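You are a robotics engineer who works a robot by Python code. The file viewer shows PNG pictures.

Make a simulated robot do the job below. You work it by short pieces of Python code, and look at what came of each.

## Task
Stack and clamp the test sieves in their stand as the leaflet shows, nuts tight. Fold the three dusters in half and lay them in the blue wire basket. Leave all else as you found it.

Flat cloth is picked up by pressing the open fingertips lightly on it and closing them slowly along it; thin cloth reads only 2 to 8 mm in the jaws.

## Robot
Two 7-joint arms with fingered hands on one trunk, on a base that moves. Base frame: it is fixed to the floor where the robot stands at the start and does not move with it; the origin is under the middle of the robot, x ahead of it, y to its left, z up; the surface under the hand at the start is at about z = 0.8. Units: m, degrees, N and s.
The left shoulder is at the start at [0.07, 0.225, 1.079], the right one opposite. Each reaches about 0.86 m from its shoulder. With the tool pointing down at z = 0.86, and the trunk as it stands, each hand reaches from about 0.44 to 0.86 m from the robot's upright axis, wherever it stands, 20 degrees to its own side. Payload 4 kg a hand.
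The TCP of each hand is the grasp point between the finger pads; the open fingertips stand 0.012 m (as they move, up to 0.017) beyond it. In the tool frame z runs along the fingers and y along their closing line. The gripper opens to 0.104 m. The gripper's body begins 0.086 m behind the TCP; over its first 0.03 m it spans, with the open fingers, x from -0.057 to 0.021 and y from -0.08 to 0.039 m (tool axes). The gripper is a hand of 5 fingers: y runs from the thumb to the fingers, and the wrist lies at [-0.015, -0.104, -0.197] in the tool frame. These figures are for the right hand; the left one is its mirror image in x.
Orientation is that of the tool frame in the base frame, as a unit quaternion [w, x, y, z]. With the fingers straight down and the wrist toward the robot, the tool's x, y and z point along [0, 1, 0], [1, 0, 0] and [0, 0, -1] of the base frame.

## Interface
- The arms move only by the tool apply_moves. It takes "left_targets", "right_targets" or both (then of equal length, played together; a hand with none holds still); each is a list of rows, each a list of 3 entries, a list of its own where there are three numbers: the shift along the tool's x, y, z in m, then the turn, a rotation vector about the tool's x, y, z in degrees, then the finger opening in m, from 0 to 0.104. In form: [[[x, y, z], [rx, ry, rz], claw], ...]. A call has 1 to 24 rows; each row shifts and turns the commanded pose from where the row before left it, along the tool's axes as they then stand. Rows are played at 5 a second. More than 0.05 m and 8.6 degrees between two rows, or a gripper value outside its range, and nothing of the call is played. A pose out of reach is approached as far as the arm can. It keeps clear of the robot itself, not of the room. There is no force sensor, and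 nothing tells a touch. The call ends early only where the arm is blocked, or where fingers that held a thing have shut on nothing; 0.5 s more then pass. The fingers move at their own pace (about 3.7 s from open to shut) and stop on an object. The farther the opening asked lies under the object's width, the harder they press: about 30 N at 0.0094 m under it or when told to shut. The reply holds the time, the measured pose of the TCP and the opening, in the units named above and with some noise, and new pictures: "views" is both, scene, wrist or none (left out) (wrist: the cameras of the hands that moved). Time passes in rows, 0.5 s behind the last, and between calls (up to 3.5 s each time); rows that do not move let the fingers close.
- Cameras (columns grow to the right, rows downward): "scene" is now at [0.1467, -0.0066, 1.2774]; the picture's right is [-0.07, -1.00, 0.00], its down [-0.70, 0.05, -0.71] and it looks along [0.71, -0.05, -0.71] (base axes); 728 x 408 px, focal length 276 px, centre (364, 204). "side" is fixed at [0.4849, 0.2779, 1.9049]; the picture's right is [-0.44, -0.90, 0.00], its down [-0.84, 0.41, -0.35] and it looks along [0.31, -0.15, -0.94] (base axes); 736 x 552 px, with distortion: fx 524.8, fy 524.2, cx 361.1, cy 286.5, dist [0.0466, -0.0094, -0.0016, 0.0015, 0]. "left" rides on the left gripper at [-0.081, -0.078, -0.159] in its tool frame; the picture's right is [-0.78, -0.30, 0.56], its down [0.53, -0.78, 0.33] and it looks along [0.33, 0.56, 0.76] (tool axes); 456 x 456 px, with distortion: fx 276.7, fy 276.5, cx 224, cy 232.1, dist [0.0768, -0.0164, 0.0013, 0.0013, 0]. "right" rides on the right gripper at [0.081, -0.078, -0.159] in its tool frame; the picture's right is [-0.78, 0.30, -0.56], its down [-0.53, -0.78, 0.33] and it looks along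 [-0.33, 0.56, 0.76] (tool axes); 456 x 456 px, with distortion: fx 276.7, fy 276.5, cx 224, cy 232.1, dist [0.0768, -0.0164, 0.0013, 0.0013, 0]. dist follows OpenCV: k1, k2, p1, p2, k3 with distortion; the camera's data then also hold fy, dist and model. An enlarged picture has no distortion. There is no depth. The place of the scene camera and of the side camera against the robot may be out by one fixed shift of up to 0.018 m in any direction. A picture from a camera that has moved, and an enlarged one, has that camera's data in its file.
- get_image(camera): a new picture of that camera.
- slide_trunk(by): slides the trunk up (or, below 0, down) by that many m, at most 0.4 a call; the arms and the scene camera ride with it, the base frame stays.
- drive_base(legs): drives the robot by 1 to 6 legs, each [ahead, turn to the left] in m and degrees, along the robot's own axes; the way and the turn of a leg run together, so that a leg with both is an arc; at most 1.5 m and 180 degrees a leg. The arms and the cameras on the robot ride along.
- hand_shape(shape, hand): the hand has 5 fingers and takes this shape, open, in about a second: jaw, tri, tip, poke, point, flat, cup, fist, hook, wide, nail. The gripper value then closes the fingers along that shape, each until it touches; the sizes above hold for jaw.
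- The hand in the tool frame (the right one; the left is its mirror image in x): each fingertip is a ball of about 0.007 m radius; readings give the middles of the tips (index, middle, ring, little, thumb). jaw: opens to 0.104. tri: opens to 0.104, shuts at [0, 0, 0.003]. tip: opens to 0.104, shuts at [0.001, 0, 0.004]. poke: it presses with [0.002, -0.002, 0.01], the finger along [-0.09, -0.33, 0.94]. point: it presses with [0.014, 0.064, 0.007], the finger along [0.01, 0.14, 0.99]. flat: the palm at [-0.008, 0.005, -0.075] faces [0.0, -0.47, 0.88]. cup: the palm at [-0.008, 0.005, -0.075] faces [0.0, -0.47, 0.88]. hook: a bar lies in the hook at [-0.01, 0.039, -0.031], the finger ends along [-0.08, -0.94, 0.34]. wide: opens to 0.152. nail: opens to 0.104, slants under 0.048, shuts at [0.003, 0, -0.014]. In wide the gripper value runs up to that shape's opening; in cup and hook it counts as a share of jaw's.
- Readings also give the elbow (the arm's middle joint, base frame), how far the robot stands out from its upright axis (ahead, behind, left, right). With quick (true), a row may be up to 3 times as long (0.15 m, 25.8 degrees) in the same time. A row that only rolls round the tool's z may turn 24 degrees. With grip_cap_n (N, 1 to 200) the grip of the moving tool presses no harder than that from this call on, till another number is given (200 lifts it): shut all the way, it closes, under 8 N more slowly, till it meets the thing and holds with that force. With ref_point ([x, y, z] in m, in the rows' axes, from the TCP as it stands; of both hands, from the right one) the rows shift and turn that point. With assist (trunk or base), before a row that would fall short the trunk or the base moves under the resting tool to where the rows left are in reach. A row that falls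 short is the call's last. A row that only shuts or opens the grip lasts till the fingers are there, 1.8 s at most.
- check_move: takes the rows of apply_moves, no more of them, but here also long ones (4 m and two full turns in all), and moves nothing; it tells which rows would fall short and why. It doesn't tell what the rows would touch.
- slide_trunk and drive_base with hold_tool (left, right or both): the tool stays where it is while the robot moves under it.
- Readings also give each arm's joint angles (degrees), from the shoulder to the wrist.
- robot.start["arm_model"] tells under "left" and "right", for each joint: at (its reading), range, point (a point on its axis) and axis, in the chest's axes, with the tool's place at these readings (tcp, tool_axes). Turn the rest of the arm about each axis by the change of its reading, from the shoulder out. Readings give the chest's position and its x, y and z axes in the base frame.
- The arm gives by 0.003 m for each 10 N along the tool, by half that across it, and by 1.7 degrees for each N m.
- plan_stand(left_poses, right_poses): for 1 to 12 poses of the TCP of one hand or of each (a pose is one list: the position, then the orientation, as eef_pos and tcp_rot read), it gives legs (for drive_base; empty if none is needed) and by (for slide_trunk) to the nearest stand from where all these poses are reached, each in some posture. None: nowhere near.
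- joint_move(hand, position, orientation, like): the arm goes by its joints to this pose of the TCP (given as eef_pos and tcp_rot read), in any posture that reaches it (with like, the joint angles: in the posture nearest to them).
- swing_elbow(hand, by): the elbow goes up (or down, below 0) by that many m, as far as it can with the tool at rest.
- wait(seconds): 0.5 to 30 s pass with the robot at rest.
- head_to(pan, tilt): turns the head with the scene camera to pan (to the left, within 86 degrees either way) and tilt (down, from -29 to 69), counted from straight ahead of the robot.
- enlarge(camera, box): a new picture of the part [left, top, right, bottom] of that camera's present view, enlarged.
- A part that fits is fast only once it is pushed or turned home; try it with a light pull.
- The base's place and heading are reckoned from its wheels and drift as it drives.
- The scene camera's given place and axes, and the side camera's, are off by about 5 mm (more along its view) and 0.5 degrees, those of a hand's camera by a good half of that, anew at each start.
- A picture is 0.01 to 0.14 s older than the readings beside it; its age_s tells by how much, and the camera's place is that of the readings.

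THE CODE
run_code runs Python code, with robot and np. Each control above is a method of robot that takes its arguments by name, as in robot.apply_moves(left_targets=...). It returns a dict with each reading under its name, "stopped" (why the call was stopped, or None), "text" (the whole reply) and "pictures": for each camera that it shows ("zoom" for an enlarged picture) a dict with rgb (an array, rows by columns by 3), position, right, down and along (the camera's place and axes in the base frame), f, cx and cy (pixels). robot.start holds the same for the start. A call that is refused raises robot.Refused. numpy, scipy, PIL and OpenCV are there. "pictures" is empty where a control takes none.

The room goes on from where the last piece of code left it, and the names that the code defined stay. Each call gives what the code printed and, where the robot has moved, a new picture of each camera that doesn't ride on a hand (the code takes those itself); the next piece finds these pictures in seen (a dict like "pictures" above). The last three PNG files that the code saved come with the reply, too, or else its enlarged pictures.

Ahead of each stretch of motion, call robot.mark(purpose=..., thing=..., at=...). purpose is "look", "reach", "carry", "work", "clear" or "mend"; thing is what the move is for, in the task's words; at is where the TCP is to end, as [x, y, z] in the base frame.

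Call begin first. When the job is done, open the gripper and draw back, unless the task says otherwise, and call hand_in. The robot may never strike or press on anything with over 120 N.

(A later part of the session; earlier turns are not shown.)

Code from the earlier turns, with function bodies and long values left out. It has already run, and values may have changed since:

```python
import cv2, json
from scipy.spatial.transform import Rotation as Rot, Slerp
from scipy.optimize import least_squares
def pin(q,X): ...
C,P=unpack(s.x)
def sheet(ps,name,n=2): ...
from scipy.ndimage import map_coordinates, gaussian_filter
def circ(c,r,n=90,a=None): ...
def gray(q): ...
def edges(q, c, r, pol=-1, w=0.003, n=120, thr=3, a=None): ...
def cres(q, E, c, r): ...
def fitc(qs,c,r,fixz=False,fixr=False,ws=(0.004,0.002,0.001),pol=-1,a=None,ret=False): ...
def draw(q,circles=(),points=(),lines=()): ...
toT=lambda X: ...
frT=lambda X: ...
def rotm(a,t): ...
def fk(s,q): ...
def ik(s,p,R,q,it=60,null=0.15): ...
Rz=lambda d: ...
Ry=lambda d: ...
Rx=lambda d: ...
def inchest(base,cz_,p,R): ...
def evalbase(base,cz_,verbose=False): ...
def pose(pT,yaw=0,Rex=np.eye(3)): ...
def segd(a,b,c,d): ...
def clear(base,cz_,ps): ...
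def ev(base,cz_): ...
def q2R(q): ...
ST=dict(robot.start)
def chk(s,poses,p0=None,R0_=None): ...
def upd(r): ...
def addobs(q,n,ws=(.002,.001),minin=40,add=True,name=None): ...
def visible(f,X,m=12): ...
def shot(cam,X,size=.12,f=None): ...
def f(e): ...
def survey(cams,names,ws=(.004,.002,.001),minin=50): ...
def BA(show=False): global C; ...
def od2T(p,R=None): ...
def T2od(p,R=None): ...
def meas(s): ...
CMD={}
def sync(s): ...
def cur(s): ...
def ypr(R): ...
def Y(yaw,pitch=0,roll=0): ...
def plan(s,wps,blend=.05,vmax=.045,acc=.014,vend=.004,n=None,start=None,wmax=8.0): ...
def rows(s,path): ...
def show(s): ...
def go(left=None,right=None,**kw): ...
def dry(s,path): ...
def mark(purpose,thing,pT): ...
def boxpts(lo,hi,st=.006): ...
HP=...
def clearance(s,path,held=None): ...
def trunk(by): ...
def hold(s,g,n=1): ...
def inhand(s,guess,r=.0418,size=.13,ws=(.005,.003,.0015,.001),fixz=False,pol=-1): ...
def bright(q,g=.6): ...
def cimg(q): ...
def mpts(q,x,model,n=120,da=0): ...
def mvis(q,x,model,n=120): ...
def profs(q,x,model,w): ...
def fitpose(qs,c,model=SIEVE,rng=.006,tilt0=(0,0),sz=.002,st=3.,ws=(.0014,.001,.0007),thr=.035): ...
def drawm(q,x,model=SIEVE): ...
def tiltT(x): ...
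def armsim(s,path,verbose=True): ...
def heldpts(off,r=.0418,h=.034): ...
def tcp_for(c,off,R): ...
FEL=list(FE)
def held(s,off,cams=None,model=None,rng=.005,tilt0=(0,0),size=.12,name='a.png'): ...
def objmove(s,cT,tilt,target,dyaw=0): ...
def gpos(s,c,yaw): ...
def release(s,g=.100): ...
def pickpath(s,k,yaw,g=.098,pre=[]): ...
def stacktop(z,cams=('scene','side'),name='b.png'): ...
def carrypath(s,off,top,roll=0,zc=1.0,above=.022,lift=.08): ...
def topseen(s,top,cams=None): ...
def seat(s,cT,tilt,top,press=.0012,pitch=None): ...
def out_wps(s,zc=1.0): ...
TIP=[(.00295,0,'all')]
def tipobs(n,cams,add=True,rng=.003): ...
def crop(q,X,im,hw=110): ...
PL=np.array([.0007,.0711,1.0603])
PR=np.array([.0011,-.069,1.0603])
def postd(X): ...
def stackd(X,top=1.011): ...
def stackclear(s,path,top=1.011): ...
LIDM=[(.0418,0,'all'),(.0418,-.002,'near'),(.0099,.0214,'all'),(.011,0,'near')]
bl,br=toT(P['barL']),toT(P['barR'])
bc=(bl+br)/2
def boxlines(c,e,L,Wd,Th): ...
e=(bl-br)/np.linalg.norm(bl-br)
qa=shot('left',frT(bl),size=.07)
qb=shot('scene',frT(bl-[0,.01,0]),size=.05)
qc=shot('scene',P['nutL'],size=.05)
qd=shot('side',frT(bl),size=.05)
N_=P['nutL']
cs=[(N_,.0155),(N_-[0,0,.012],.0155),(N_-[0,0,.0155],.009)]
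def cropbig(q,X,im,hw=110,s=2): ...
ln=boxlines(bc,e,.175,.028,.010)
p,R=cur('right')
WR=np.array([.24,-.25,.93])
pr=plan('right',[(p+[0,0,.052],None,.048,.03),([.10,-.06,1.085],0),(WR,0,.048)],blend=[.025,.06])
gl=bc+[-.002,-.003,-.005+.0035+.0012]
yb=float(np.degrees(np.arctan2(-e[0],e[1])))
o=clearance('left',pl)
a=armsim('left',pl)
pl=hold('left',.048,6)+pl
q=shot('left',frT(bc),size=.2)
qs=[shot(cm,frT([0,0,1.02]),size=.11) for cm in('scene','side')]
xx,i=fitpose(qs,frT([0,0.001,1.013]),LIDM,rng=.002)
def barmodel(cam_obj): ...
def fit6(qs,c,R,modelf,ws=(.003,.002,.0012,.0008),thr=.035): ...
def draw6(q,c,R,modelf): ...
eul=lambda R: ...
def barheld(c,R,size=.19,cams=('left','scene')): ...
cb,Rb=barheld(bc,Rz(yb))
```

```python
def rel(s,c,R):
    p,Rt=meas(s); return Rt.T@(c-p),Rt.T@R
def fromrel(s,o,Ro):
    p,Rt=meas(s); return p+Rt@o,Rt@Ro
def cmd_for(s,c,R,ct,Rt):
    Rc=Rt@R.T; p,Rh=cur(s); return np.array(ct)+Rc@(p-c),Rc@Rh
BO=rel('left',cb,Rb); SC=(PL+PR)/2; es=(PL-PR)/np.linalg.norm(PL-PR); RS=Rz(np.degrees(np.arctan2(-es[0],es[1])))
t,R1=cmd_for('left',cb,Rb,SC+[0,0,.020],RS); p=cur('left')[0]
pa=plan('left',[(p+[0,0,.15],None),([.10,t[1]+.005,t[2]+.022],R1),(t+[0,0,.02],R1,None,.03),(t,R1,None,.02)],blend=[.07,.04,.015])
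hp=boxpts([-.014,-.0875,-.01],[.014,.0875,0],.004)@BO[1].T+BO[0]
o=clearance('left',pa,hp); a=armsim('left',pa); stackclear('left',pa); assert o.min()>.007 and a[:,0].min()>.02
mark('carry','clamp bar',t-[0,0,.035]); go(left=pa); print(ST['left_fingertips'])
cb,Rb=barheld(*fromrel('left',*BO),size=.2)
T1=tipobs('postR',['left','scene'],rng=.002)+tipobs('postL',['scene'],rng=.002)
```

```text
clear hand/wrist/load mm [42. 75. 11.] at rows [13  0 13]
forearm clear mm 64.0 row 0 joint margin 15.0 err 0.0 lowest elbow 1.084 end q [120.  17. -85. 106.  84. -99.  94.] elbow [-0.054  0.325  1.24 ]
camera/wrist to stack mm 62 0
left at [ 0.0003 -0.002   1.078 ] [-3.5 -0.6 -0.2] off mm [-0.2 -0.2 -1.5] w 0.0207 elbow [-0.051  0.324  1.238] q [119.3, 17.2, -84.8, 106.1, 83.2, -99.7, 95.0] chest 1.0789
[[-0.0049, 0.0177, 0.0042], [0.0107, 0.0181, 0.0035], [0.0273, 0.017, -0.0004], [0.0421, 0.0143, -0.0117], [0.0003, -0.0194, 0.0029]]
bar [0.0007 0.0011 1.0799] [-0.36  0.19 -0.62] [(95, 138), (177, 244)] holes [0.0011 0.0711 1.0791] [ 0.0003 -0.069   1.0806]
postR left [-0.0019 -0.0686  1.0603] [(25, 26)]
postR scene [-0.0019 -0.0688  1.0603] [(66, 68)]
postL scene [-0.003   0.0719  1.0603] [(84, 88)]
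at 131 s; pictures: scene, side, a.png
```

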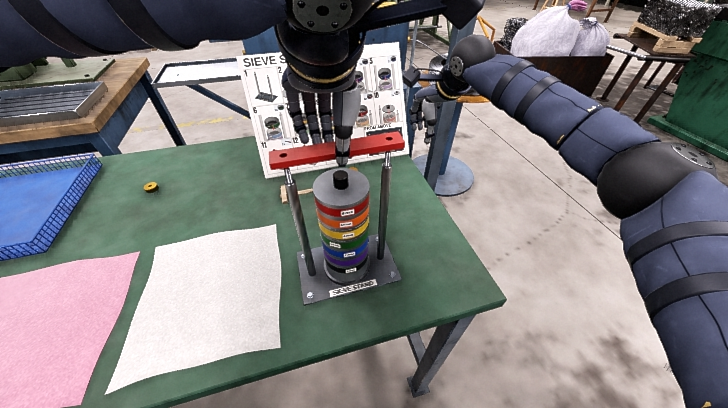

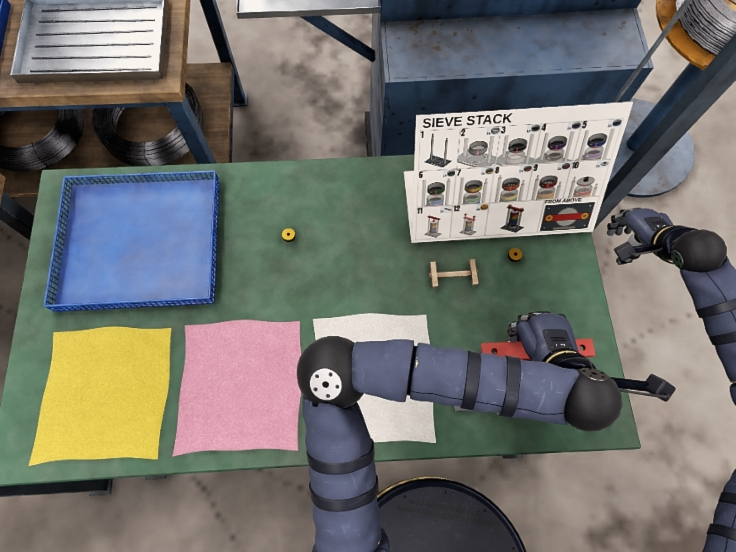

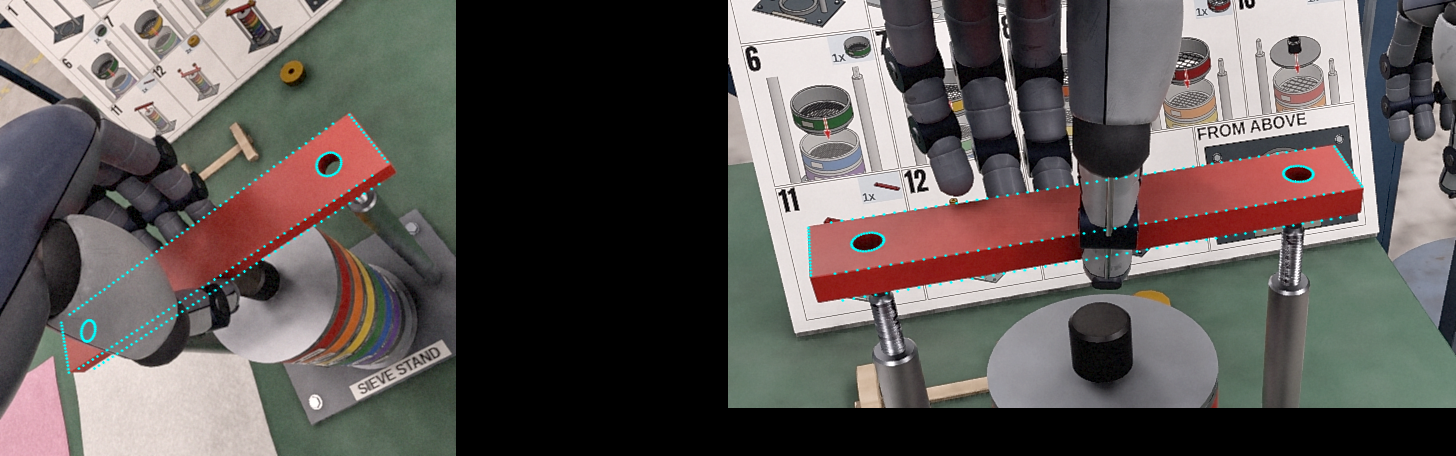

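```python
BO=rel('left',cb,Rb); zb=1.0447
t,R1=cmd_for('left',cb,Rb,np.r_[SC[:2],zb],RS)
pa=plan('left',[(t+[0,0,.030],R1,None,.005),(t+[0,0,.019],R1,None,.004)],blend=.001,vend=.002); go(left=pa)
p,_=meas('left'); assert p[2]-cur('left')[0][2]<.0005
go(left=plan('left',[(t+[0,0,-.001],R1)],vmax=.006,vend=.002))
cb,Rb=barheld(*fromrel('left',*BO),size=.2)
```

```text
left at [ 0.0001 -0.002   1.0621] [-3.  -0.7  0.3] off mm [-0.6 -0.2 -1.2] w 0.0207 elbow [-0.048  0.322  1.232] q [118.1, 16.9, -86.0, 107.4, 81.9, -99.5, 96.7] chest 1.0789
left at [ 0.     -0.0016  1.0442] [-3.  -0.8  0.3] off mm [-0.7  0.3  0.9] w 0.0207 elbow [-0.044  0.322  1.223] q [116.4, 17.2, -87.1, 109.3, 80.1, -98.7, 98.4] chest 1.079
bar [0.0009 0.0016 1.0462] [-0.63 -0.02 -0.05] [(104, 130), (119, 223)] holes [0.0016 0.0717 1.0462] [ 0.0001 -0.0684  1.0463]
at 134 s; pictures: scene, side, a.png
```

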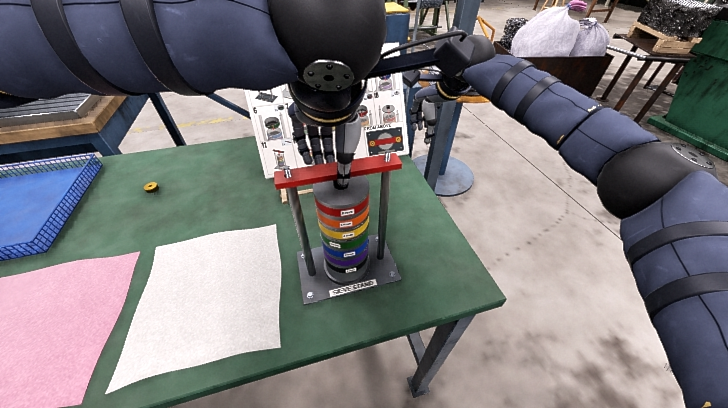

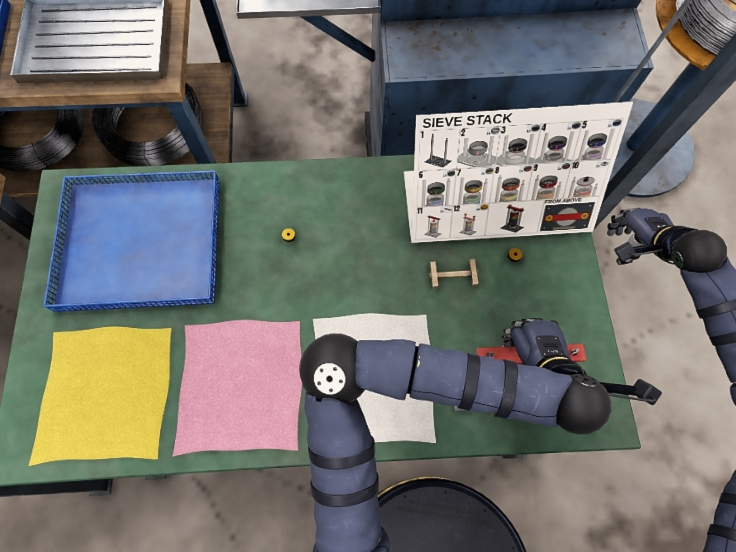

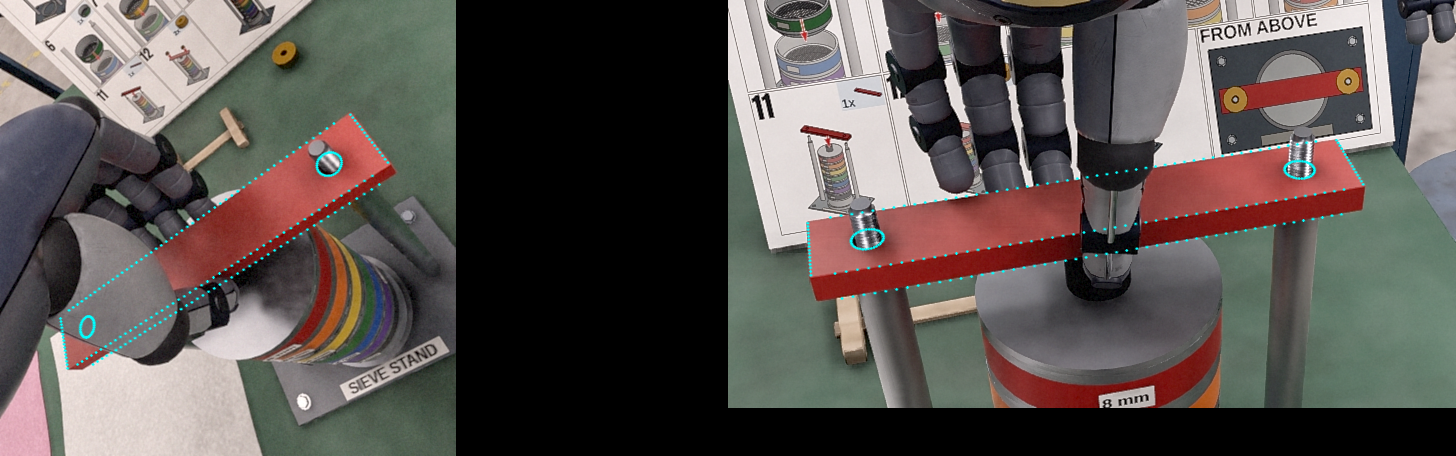

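```python
p,R=cur('left'); mark('clear','clamp bar',p+[0,0,.04])
r=upd(robot.hand_shape(shape='tri',hand='left')); print(ST['left_fingertips'],ST['left_gripper_width']); CMD['left'][2]=.104; show('left')
nl=toT(P['nutL']); YL=15.; gl=nl+[0,0,-.005+.0035+.002]
pl=plan('left',[(p+[0,0,.05],None,.09,.03),(gl+[-.02,-.02,.09],YL,.048),(gl+[0,0,.035],YL,.048,.025)],blend=[.025,.04]); o=clearance('left',pl); a=armsim('left',pl); dry('left',pl)
for p_,R_,g_ in pl[:6]: print(p_)
```

```text
[[-0.0092, 0.0534, 0.0047], [0.0086, 0.0561, 0.005], [0.0253, -0.0074, -0.0527], [0.0364, -0.0087, -0.0589], [0.0005, -0.0574, 0.002]] 0.0965
left at [-0.0011 -0.0016  1.0428] [-3.2 -0.7  0.3] off mm [-1.7  0.2 -0.5] w 0.0965 elbow [-0.043  0.323  1.222] q [116.2, 17.3, -87.2, 109.4, 80.0, -98.4, 98.3] chest 1.0789
clear hand/wrist/load mm [  -2.   87. 9000.] at rows [3 4 0]
forearm clear mm 131.0 row 6 joint margin 15.0 err 0.0 lowest elbow 1.072 end q [ 89.  44. -96.  44.  74. -52.  34.] elbow [-0.053  0.465  1.072]
left 19 rows: every row is in reach
[ 0.0007 -0.0018  1.0572]
[0.0028 0.0008 1.0824]
[0.0223 0.025  1.0811]
[0.0475 0.056  1.0669]
[0.0728 0.0874 1.0526]
[0.0982 0.1188 1.0383]
at 135 s; pictures: scene, side
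```

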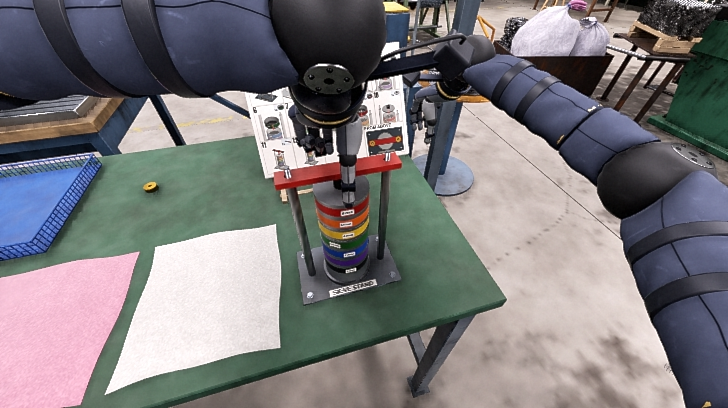

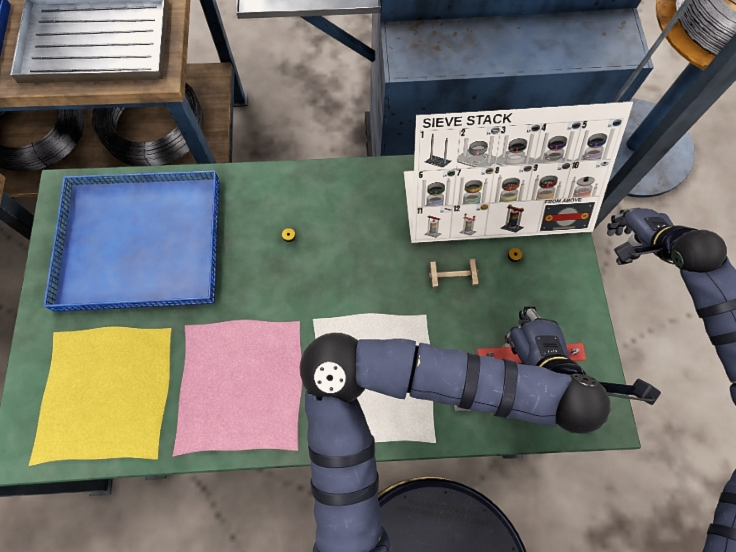

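```python
_pd=postd
def postd(X):
    d=np.linalg.norm(np.maximum(np.abs(X-[.001,.001,1.041])-[.014,.0875,.005],0),axis=1); return np.minimum(_pd(X),d)
HPj=HP; HP=np.vstack([boxpts([-.018,.035,-.06],[.018,.074,.012]),boxpts([-.012,-.068,-.04],[.012,-.04,.012]),boxpts([-.02,-.078,-.116],[.024,-.02,-.04]),boxpts([-.058,-.06,-.129],[.024,.05,-.035])])
pl=plan('left',[(p+[0,0,.05],None,.09,.03),([.11,.10,1.085],5.,.048),(gl+[-.01,-.01,.085],YL,.048),(gl+[0,0,.03],YL,.048,.025)],blend=[.025,.05,.04]); o=clearance('left',pl[1:]); a=armsim('left',pl)
nr=toT(P['nutR'])
for YR,ro in((0.,0),(6.,0),(3.,4)):
    gr=nr+[0,0,-.005+.0035+.002]; RR_=Y(YR,0,ro)
    pr=plan('right',[(gr+[-.005,-.015,.075],RR_,.046),(gr,RR_,.046,.025)],blend=.035); o=clearance('right',pr); a=armsim('right',pr); dry('right',pr)
```

```text
clear hand/wrist/load mm [  18.  120. 9000.] at rows [2 2 0]
forearm clear mm 158.0 row 0 joint margin 15.0 err 0.0 lowest elbow 1.069 end q [ 88.  44. -95.  44.  74. -52.  34.] elbow [-0.053  0.464  1.069]
clear hand/wrist/load mm [ 177.  105. 9000.] at rows [3 5 0]
forearm clear mm 16.0 row 8 joint margin 11.0 err 0.0 lowest elbow 1.03 end q [  81.    3.  -83.   39. -118.   54. -150.] elbow [-0.114 -0.202  1.03 ]
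right 9 rows: every row is in reach
clear hand/wrist/load mm [ 176.  109. 9000.] at rows [3 6 0]
forearm clear mm 22.0 row 8 joint margin 10.0 err 0.0 lowest elbow 1.029 end q [  81.    4.  -82.   38. -114.   52. -159.] elbow [-0.115 -0.205  1.029]
right 9 rows: every row is in reach
clear hand/wrist/load mm [ 177.  110. 9000.] at rows [3 6 0]
forearm clear mm 29.0 row 8 joint margin 10.0 err 0.0 lowest elbow 1.026 end q [  80.    5.  -81.   39. -113.   52. -156.] elbow [-0.117 -0.21   1.026]
right 9 rows: every row is in reach
at 135 s; pictures: scene, side
```

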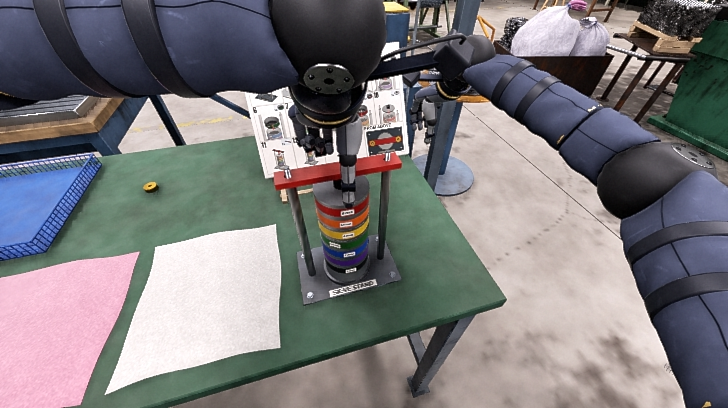

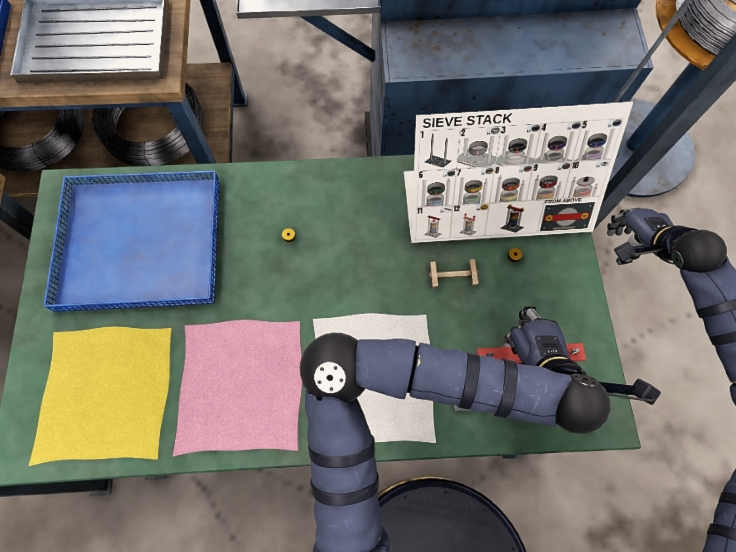

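```python
gl=nl+[.0006,-.0004,-.0015+.002]; gr=nr+[.0003,.0002,-.0015+.0013]; YR=5.
mark('reach','nuts',gr)
upd(robot.hand_shape(shape='tri',hand='right')); CMD['right'][2]=.104
p=cur('left')[0]
pl=plan('left',[(p+[0,0,.05],None,.09,.03),([.11,.10,1.085],5.,.046),(gl+[-.005,-.005,.085],YL,.046),(gl,YL,.046,.02)],blend=[.025,.05,.04])
pr=plan('right',[(gr+[-.005,-.015,.075],YR,.046),(gr,YR,.046,.02)],blend=.035)
pr=[(a,b,.046) for a,b,c in hold('right',.046,len(pl)-len(pr))]+pr
go(left=pl,right=pr); print(ST['left_fingertips'],ST['right_fingertips'])
NUT=[(.00428,0,'all'),(.01485,0,'all')]
qa=shot('left',P['nutL'],size=.08); qb=shot('right',P['nutR'],size=.08)
sheet([drawm(qa,np.r_[P['nutL'],0,0],NUT),drawm(qb,np.r_[P['nutR'],0,0],NUT)],'a.png')
```

```text
left at [0.3579 0.4364 0.8118] [15.2  0.1  0.1] off mm [-1.1  1.  -1.2] w 0.0457 elbow [-0.051  0.462  1.056] q [85.0, 43.7, -95.8, 42.9, 73.7, -49.0, 35.2] chest 1.0797
right at [ 0.281  -0.0791  0.812 ] [ 4.9 -0.  -0.2] off mm [-0.3  0.2 -0.4] w 0.0461 elbow [-0.114 -0.207  1.03 ] q [80.8, 4.0, -83.0, 39.2, -114.5, 52.1, -156.7] chest 1.0797
[[-0.0078, 0.0303, 0.0043], [0.0092, 0.0301, 0.0038], [0.0241, -0.0071, -0.0549], [0.0358, -0.0094, -0.0618], [-0.0003, -0.0312, 0.003]] [[0.0091, 0.0303, 0.0044], [-0.008, 0.0302, 0.0039], [-0.0256, -0.0061, -0.0547], [-0.0364, -0.0076, -0.0618], [-0.0001, -0.0306, 0.0032]]
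at 141 s; pictures: scene, side, a.png
```

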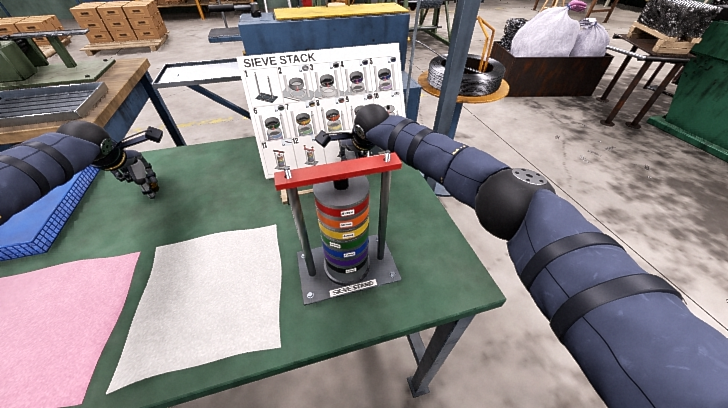

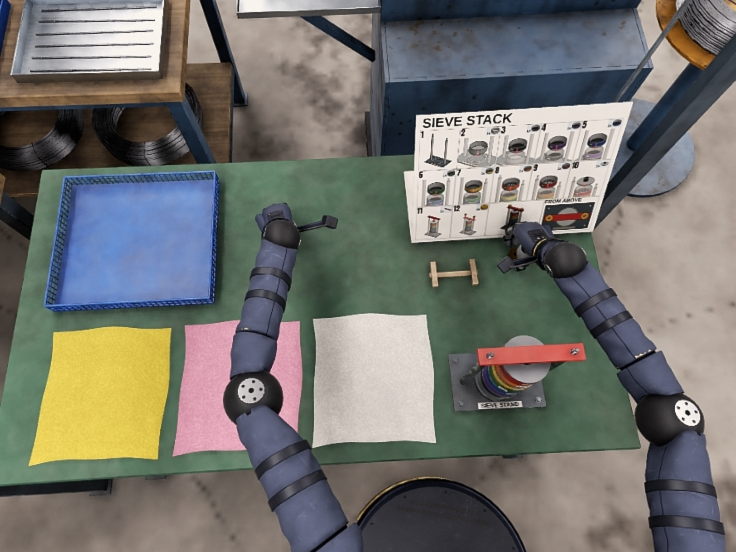

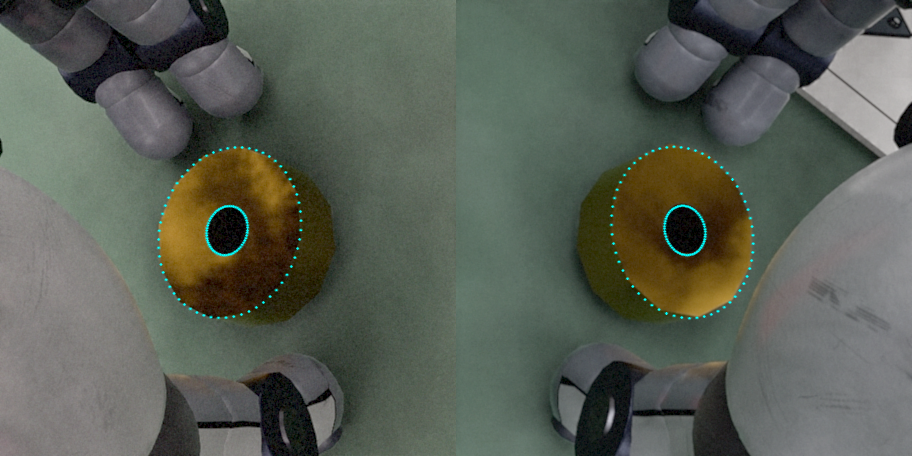

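```python
def mknut(Rn=.0152,hn=.012):
    def m(cam):
        X=[];T=[]; a=np.radians(np.arange(13)*30.); V=Rn*np.c_[np.cos(a),np.sin(a),0*a]; t=np.linspace(.15,.85,7)[:,None]
        for i in range(12):
            d=(V[i+1]-V[i])/np.linalg.norm(V[i+1]-V[i]); pts_=V[i]+(V[i+1]-V[i])*t; X.append(pts_); T.append(np.tile(d,(7,1)))
            n=(V[i]+V[i+1])/2; v=(cam-n)*[1,1,0]
            if n@v/np.linalg.norm(n)/np.linalg.norm(v)>.2: X.append(pts_-[0,0,hn]); T.append(np.tile(d,(7,1)))
        a=np.linspace(0,2*np.pi,40,endpoint=False); X.append(.00428*np.c_[np.cos(a),np.sin(a),0*a]); T.append(np.c_[-np.sin(a),np.cos(a),0*a])
        return np.vstack(X),np.vstack(T)
    return m
def nutfit(qs,c,R=np.eye(3),m=None,yaws=(0,7.5,15,22.5),ws=(.0015,.001,.0006,.0004)):
    m=m or NM; rs=[fit6(qs,np.array(c),R@Rz(y),m,ws=ws,thr=.03) for y in yaws]; return max(rs,key=lambda r:sum(a for a,b in r[2]))
for Rn,hn in((.015,.012),(.0153,.012),(.015,.0115),(.015,.0125),(.0147,.012)):
    c,R,i=nutfit([qa],nl,m=mknut(Rn,hn)); c2,R2,i2=nutfit([qb],nr,m=mknut(Rn,hn)); print(Rn,hn,c,eul(R),i,c2,eul(R2),i2)
NM=mknut(.015,.012)
go(left=hold('left',.015,2),right=hold('right',.015,2),grip_cap_n=15); print(ST['left_fingertips'],ST['right_fingertips'])
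for n in('nutL','nutR'): FEL.remove(n)
def nutheld(s,c,R=np.eye(3),cams=None,name='a.png',yaws=(0,7.5,15,22.5),coarse=True):
    qs=[q for q in(shot(cm,frT(c),size=.06) for cm in(cams or[s])) if q is not None]
    if coarse: c=toT(fitpose(qs[:1],frT(c),NUT,rng=.004,sz=1e-5,st=.01)[0][:3])
    c,R,i=nutfit(qs,c,R,yaws=yaws); p,Rt=meas(s); print('nut',c,eul(R),i,'in tool',Rt.T@(c-p))
    if name: sheet([draw6(q,c,R,NM) for q in qs],name,3)
    return c,R
cl,Rl=nutheld('left',nl); cr,Rr=nutheld('right',nr,name='b.png')
```

```text
0.015 0.012 [0.3582 0.4354 0.8131] [12.45 -0.01 -0.05] [(158, 158)] [ 0.2812 -0.0793  0.8126] [ 7.06  0.04 -0.13] [(157, 157)]
0.0153 0.012 [0.359  0.4371 0.8104] [12.39  0.09 -0.27] [(157, 157)] [ 0.2826 -0.0806  0.81  ] [7.02 0.28 0.07] [(157, 158)]
0.015 0.0115 [0.3579 0.435  0.8138] [12.32  0.33 -0.55] [(159, 159)] [ 0.2807 -0.0789  0.8135] [7.03 0.5  0.37] [(157, 157)]
0.015 0.0125 [0.3584 0.436  0.8123] [12.38 -0.37  0.43] [(159, 159)] [ 0.2816 -0.0797  0.8118] [ 7.07 -0.43 -0.67] [(157, 157)]
0.0147 0.012 [0.3572 0.4338 0.8158] [12.32 -0.18  0.21] [(158, 158)] [ 0.2798 -0.078   0.8153] [ 7.06 -0.23 -0.35] [(157, 157)]
left at [0.3583 0.4354 0.8117] [15.2  0.   0.2] off mm [-0.6  0.  -1.3] w 0.0227 elbow [-0.05   0.461  1.056] q [85.0, 43.5, -95.8, 42.8, 73.6, -49.0, 35.3] chest 1.0797
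right at [ 0.2804 -0.0791  0.812 ] [ 4.9  0.1 -0.1] off mm [-0.9  0.3 -0.4] w 0.0203 elbow [-0.114 -0.207  1.03 ] q [80.9, 4.0, -83.0, 39.3, -114.5, 52.3, -156.7] chest 1.0797
[[-0.0087, 0.0186, 0.0034], [0.0076, 0.0161, 0.003], [0.0246, -0.0051, -0.0654], [0.037, -0.0058, -0.0699], [0.0005, -0.019, 0.0031]] [[0.0093, 0.014, 0.0042], [-0.0092, 0.0168, 0.0036], [-0.0251, -0.006, -0.0656], [-0.0371, -0.0062, -0.0702], [0.0001, -0.0197, 0.004]]
nut [0.3602 0.4345 0.8133] [12.01  1.51  0.22] [(149, 150)] in tool [-0.0014  0.0016 -0.0016]
nut [ 0.2817 -0.0801  0.8131] [ 2.4   1.63 -0.33] [(143, 146)] in tool [-0.0012  0.0012 -0.0011]
at 143 s; pictures: scene, side, a.png, b.png
```

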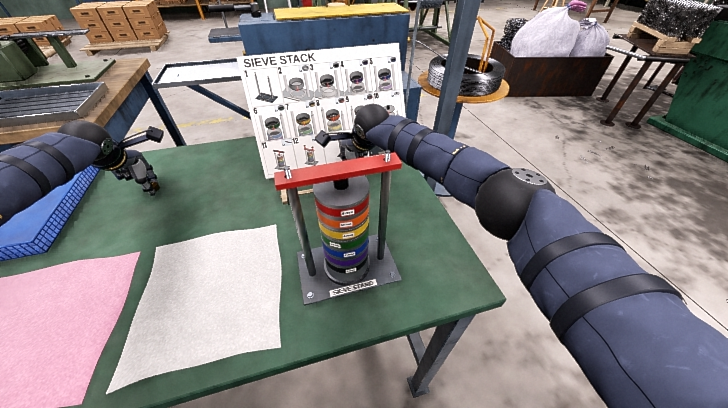

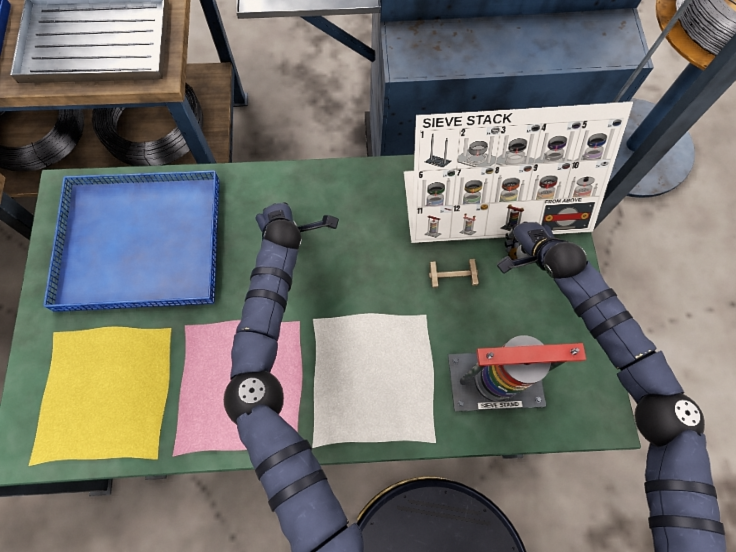

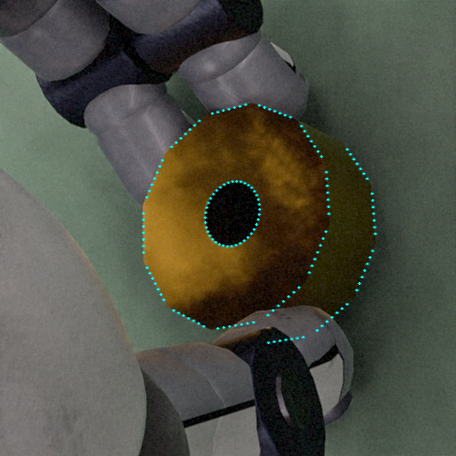

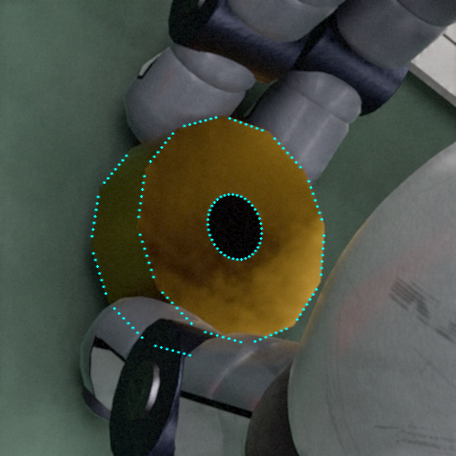

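```python
cp,Rc=od2T(ST['chest position'],np.array(ST['chest axes']).T)
def sweep(s,c,cz_,q0,y0=0):
    out={}
    for sg in(1,-1):
        q=np.array(q0)
        for y in np.arange(y0,y0+sg*260,sg*10):
            q,e,mg,ps=ik(s,Rc.T@(np.array(c)-[cp[0],cp[1],cz_]),Rc.T@Y(y),q,it=40,null=.15 if y!=y0 else .1)
            if e>1e-3 or mg<3: break
            out[int(y)]=(np.degrees(q).round(),(ps[3]@Rc.T+[cp[0],cp[1],cz_]).round(2))
    ks=sorted(out); 
    if ks: print(s,np.round(c,2),cz_,'range',ks[0],ks[-1],out[ks[0]],out[ks[-1]])
    else: print(s,c,cz_,'none')
ql=np.radians([116,17,-87,109,80,-98,98]); qr=np.radians([99,23,-71,115,-110,99,-99]); qr2=np.radians([99,23,-71,115,70,-99,81])
for cz_ in(1.08,1.18,1.28):
    sweep('left',PL+[0,0,.008],cz_,ql); sweep('left',PR+[0,0,.008],cz_,ql); sweep('right',PR+[0,0,.008],cz_,qr); sweep('right',PR+[0,0,.008],cz_,qr2)
```

```text
left [0.   0.07 1.07] 1.08 range -170 100 (array([ 108.,   21.,  -86.,   74.,  142., -110.,  -91.]), array([-0.03,  0.34,  1.18])) (array([ 142.,   -2., -131.,   79.,  142., -110.,  163.]), array([-0.14,  0.23,  1.33]))
left [ 0.   -0.07  1.07] 1.08 range -160 60 (array([ 105.,   -1.,  -78.,   50.,  133., -107.,  -82.]), array([-0.04,  0.21,  1.17])) (array([ 134.,  -17., -115.,   64.,  120., -109.,  135.]), array([-0.14,  0.15,  1.29]))
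right [ 0.   -0.07  1.07] 1.08 range -110 40 (array([ 139.,   -0., -126.,   78.,  -50.,  110.,  -28.]), array([-0.21, -0.17,  1.32])) (array([ 105.,   42.,  -74.,  108.,  -83.,   75., -161.]), array([-0.23, -0.39,  1.15]))
right [ 0.   -0.07  1.07] 1.08 range -120 140 (array([ 139.,   -2., -130.,   74.,  136., -111.,  157.]), array([-0.21, -0.15,  1.32])) (array([ 108.,   20.,  -86.,   67.,  140., -110.,  -90.]), array([-0.16, -0.29,  1.18]))
left [0.   0.07 1.07] 1.18 range -210 90 (array([ 110.,   13., -105.,   77.,  137., -112., -134.]), array([-0.03,  0.29,  1.29])) (array([ 134.,   -2., -130.,   91.,  132.,  -97.,  165.]), array([-0.11,  0.23,  1.4 ]))
left [ 0.   -0.07  1.07] 1.18 range -180 80 (array([  99.,   -5.,  -89.,   49.,  132., -109., -105.]), array([-0.03,  0.19,  1.23])) (array([ 122.,  -20., -119.,   61.,  123., -109.,  157.]), array([-0.11,  0.12,  1.33]))
right [ 0.   -0.07  1.07] 1.18 range -250 40 (array([106.,  33., -98.,  87., -42.,  78., 108.]), array([-0.19, -0.35,  1.26])) (array([ 102.,   46.,  -88.,  116.,  -91.,   61., -158.]), array([-0.24, -0.4 ,  1.23]))
right [ 0.   -0.07  1.07] 1.18 range -120 170 (array([ 130.,   -2., -131.,   82.,  132., -101.,  166.]), array([-0.17, -0.16,  1.38])) (array([ 106.,   14., -102.,   69.,  137., -111., -124.]), array([-0.14, -0.26,  1.27]))
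left [0.   0.07 1.07] 1.28 range -250 80 (array([ 104.,    8., -111.,   86.,  116., -108., -165.]), array([-0.02,  0.26,  1.35])) (array([ 122.,   -2., -129.,   97.,  117.,  -89.,  169.]), array([-0.07,  0.22,  1.44]))
left [ 0.   -0.07  1.07] 1.28 range -200 80 (array([  92.,  -11.,  -98.,   45.,  126., -110., -129.]), array([-0.04,  0.16,  1.29])) (array([ 108.,  -20., -119.,   63.,  114., -104.,  164.]), array([-0.08,  0.12,  1.37]))
right [ 0.   -0.07  1.07] 1.28 range -250 40 (array([ 92.,  34., -96.,  89., -53.,  73., 106.]), array([-0.19, -0.36,  1.29])) (array([  99.,   45., -103.,  118., -104.,   47., -153.]), array([-0.24, -0.4 ,  1.31]))
right [ 0.   -0.07  1.07] 1.28 range -110 220 (array([ 118.,   -1., -129.,   88.,  118.,  -93.,  168.]), array([-0.14, -0.18,  1.43])) (array([ 102.,    7., -111.,   77.,  116., -110., -166.]), array([-0.12, -0.22,  1.34]))
at 143 s; pictures: none, as the robot has not moved
```

```python
NL=rel('left',cl,Rl); NR=rel('right',cr,Rr)
mark('carry','nuts',PL+[0,0,.015]); trunk(.17)
cl,Rl=nutheld('left',*fromrel('left',*NL),yaws=(0,)); cr,Rr=nutheld('right',*fromrel('right',*NR),name='b.png',yaws=(0,))
NL=rel('left',cl,Rl); NR=rel('right',cr,Rr)
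def level(R,dyaw=0): return Rz(eul(R)[0]+dyaw)
Y0=45.
t,R1=cmd_for('left',cl,Rl,PL+[0,0,.016+.010],level(Rl,Y0-YL))
pl=plan('left',[([.10,.15,t[2]+.025],R1),(t+[0,0,.022],R1,None,.03),(t,R1,None,.02)],blend=[.05,.015]); clearance('left',pl); armsim('left',pl); dry('left',pl)
WR=np.array([.16,-.23,1.09]); pr=plan('right',[(WR,10.)]); clearance('right',pr); armsim('right',pr)
tst=[(t,R1,.015)]+[(t-[0,0,.012],Rz(-a)@R1,.015) for a in np.arange(0,261,20)]
print(robot.check_move(left_targets=rows('left',tst))['text'])
```

```text
left at [0.3591 0.4351 0.9794] [15.2  0.2  0.1] off mm [ 0.1 -0.3 -2.4] w 0.0211 elbow [-0.05   0.46   1.226] q [85.4, 43.4, -97.1, 42.7, 74.5, -48.7, 35.4] chest 1.2485
right at [ 0.2812 -0.0791  0.9794] [ 4.9  0.1 -0.1] off mm [-0.1  0.2 -1.8] w 0.0203 elbow [-0.114 -0.207  1.197] q [80.6, 4.1, -82.4, 39.5, -115.2, 52.4, -156.7] chest 1.2485
nut [0.3615 0.4342 0.9801] [11.16  1.32  0.73] [(151, 152)] in tool [-0.0015  0.0021 -0.0007]
nut [ 0.2827 -0.0804  0.9803] [5.14 0.51 0.51] [(138, 142)] in tool [-0.0014  0.0013 -0.0009]
clear hand/wrist/load mm [  30.  130. 9000.] at rows [16 16  0]
forearm clear mm 191.0 row 8 joint margin 0.0 err 0.0001 lowest elbow 1.232 end q [ 105.   15.  -98.  112.   83. -114.  150.] elbow [-0.019  0.305  1.328]
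left 17 rows: every row is in reach
clear hand/wrist/load mm [ 139.  156. 9000.] at rows [3 3 0]
forearm clear mm 115.0 row 0 joint margin 12.0 err 0.0 lowest elbow 1.199 end q [  86.   41.  -77.   82. -106.   65. -160.] elbow [-0.22  -0.389  1.237]
every row is in reach
left fingertips at the last pose, as now bent (base frame): [[0.55, -0.002, 1.072], [0.535, -0.012, 1.073], [0.532, -0.04, 1.14], [0.522, -0.047, 1.145], [0.56, -0.037, 1.073]]
at 146 s; pictures: scene, side, a.png, b.png
```

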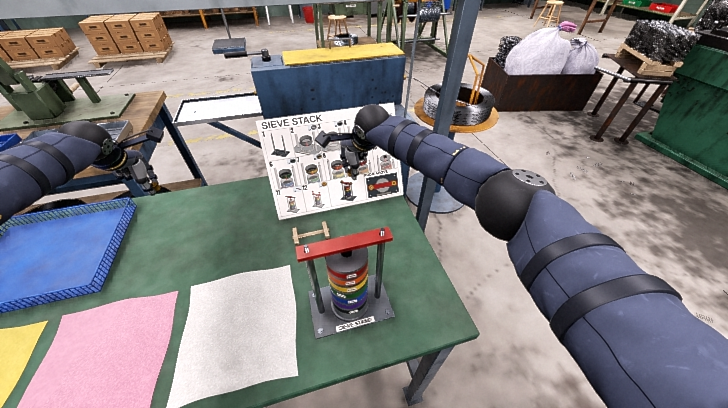

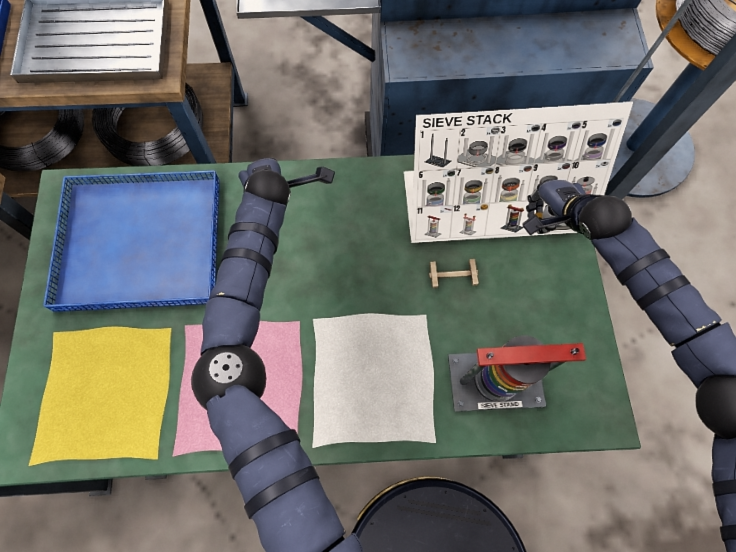

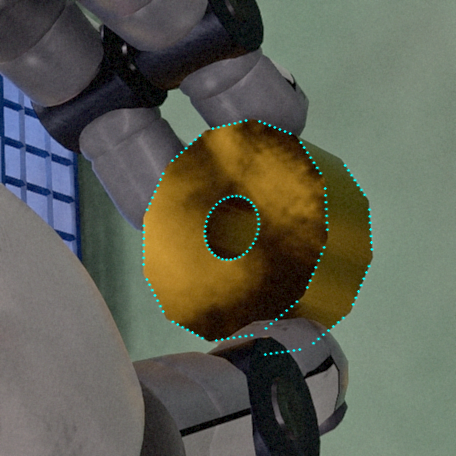

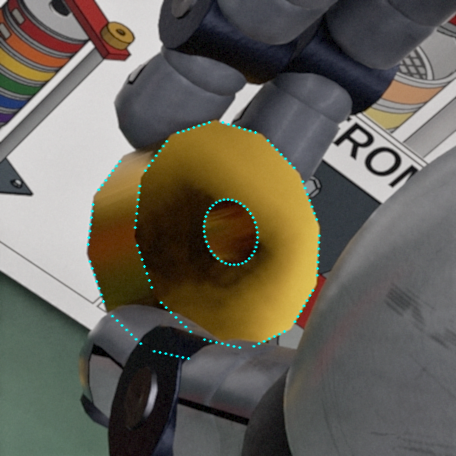

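```python
Y0=35.
t,R1=cmd_for('left',cl,Rl,PL+[0,0,.016+.028],level(Rl,Y0-YL))
pl=plan('left',[([.10,.15,t[2]+.012],R1),(t,R1,None,.035)],blend=[.06]); clearance('left',pl)
mark('carry','left nut',PL+[0,0,.014]); go(left=pl,right=pr)
cl,Rl=nutheld('left',*fromrel('left',*NL),yaws=(0,),cams=['left']); NL=rel('left',cl,Rl)
T1=tipobs('postL',['left','scene'],rng=.003)+tipobs('postR',['left','scene','right'],rng=.003)
sheet([crop(q,x[:3],drawm(q,x,TIP)) for q,x,i in T1],'b.png',5)
q=shot('scene',frT(PL+[0,0,.02]),size=.08); sheet([draw6(q,cl,Rl,NM)],'c.png')
```

```text
clear hand/wrist/load mm [  36.  142. 9000.] at rows [12 12  0]
left at [-0.003   0.0705  1.1059] [34.9 -1.4 -0.8] off mm [-0.8 -0.8 -0. ] w 0.0211 elbow [-0.049  0.311  1.404] q [119.7, 14.8, -108.9, 116.3, 87.8, -98.7, 142.2] chest 1.2491
right at [ 0.1592 -0.2304  1.0905] [10.2 -0.2  0.1] off mm [-0.8 -0.4  0.5] w 0.0209 elbow [-0.221 -0.39   1.238] q [86.6, 41.7, -77.8, 82.2, -105.8, 64.1, -160.2] chest 1.2491
nut [-0.0005  0.0707  1.1066] [30.82 -0.5  -0.1 ] [(150, 152)] in tool [-0.0013  0.0021 -0.0006]
postL left [-0.0002  0.0717  1.0603] [(119, 119)]
postL scene [0.0006 0.071  1.0603] [(114, 114)]
postR scene [ 0.0009 -0.069   1.0603] [(104, 104)]
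at 150 s; pictures: scene, side, a.png, b.png, c.png
```

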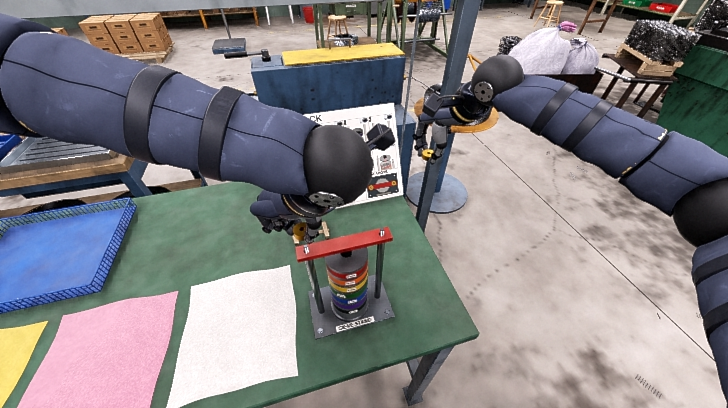

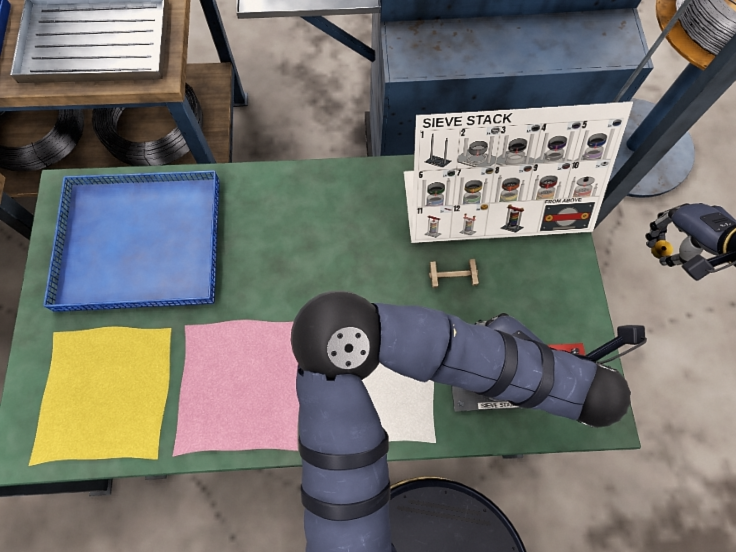

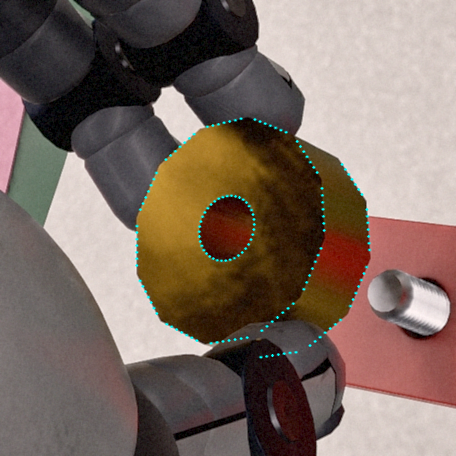

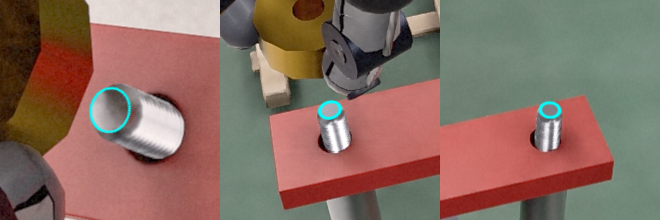

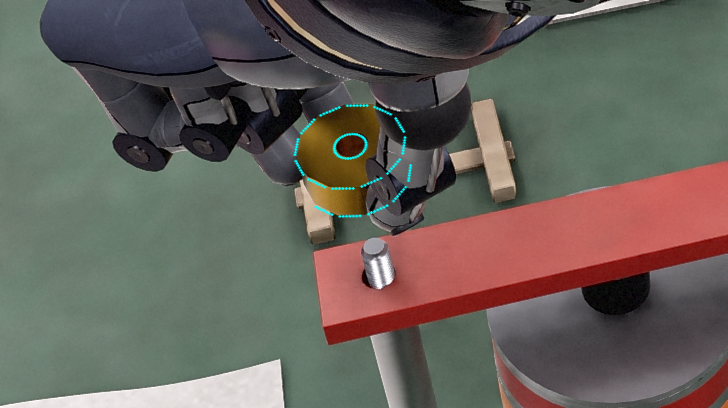

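```python
AX=np.array([.0002,.0713])
t,R1=cmd_for('left',cl,Rl,np.r_[AX,1.0725],level(Rl))
go(left=plan('left',[(t+[0,0,.012],R1,None,.012),(t,R1,None,.003)],blend=.001,vend=.0015))
cl,Rl=nutheld('left',*fromrel('left',*NL),yaws=(0,),cams=['left','scene'],coarse=False)
```

```text
left at [-0.0019  0.0718  1.0716] [35.  -0.7 -0.8] off mm [-0.5 -0.2 -0.2] w 0.0202 elbow [-0.039  0.307  1.384] q [116.0, 14.5, -111.5, 117.0, 84.0, -96.7, 144.7] chest 1.2491
nut [0.0005 0.0709 1.073 ] [29.7   1.56 -0.41] [(151, 156), (112, 116)] in tool [-0.002   0.0015 -0.0014]
at 152 s; pictures: scene, side, a.png
```

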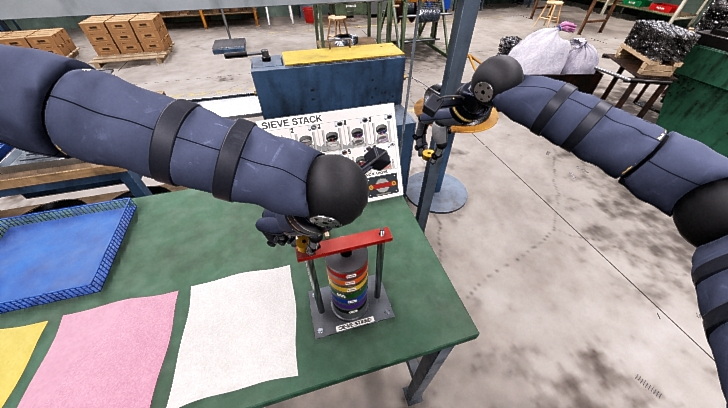

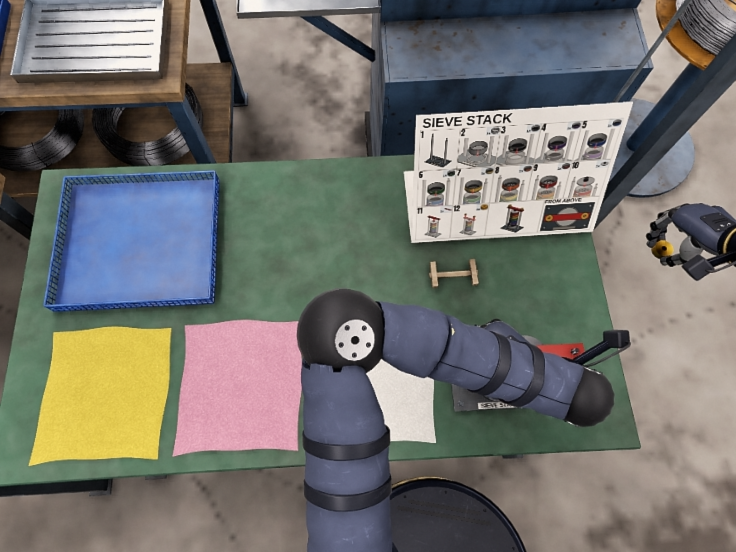

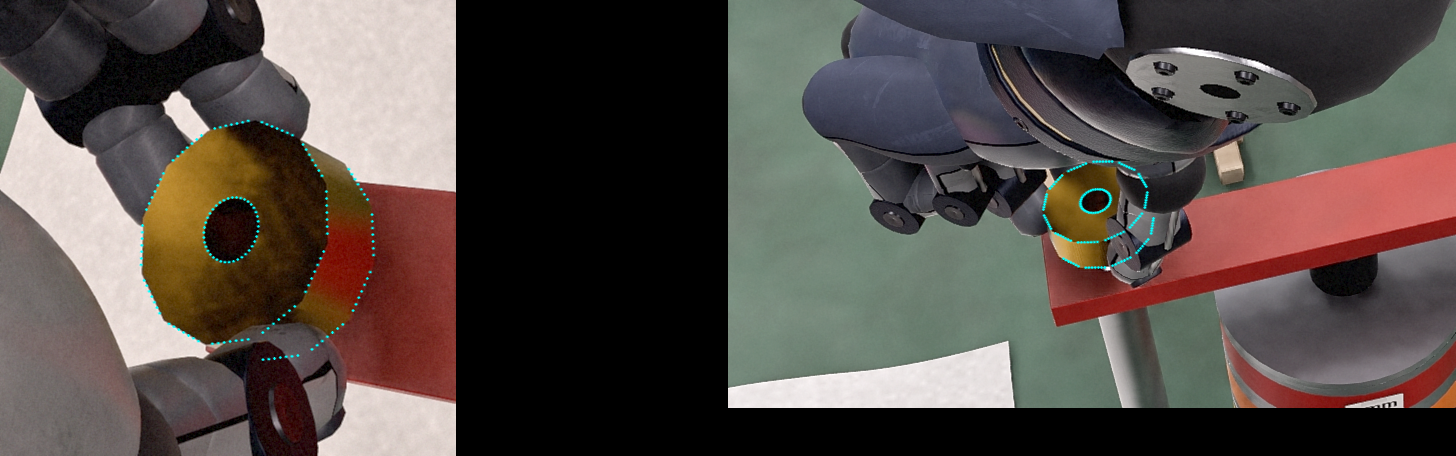

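```python
mark('work','left nut',PL+[0,0,.002])
p,R=cur('left'); go(left=plan('left',[(p-[0,0,.004],None)],vmax=.002,vend=.001))
cl,Rl=nutheld('left',*fromrel('left',*NL),yaws=(0,),cams=['left','scene'],coarse=False)
```

```text
left at [-0.0019  0.0718  1.068 ] [35.  -0.7 -0.8] off mm [-0.5 -0.2  0.2] w 0.0203 elbow [-0.038  0.305  1.382] q [115.6, 14.3, -111.8, 117.0, 83.6, -96.5, 145.0] chest 1.2491
nut [-0.      0.0707  1.0693] [31.15  0.37 -0.24] [(148, 150), (114, 117)] in tool [-0.002   0.0009 -0.0013]
at 153 s; pictures: scene, side, a.png
```

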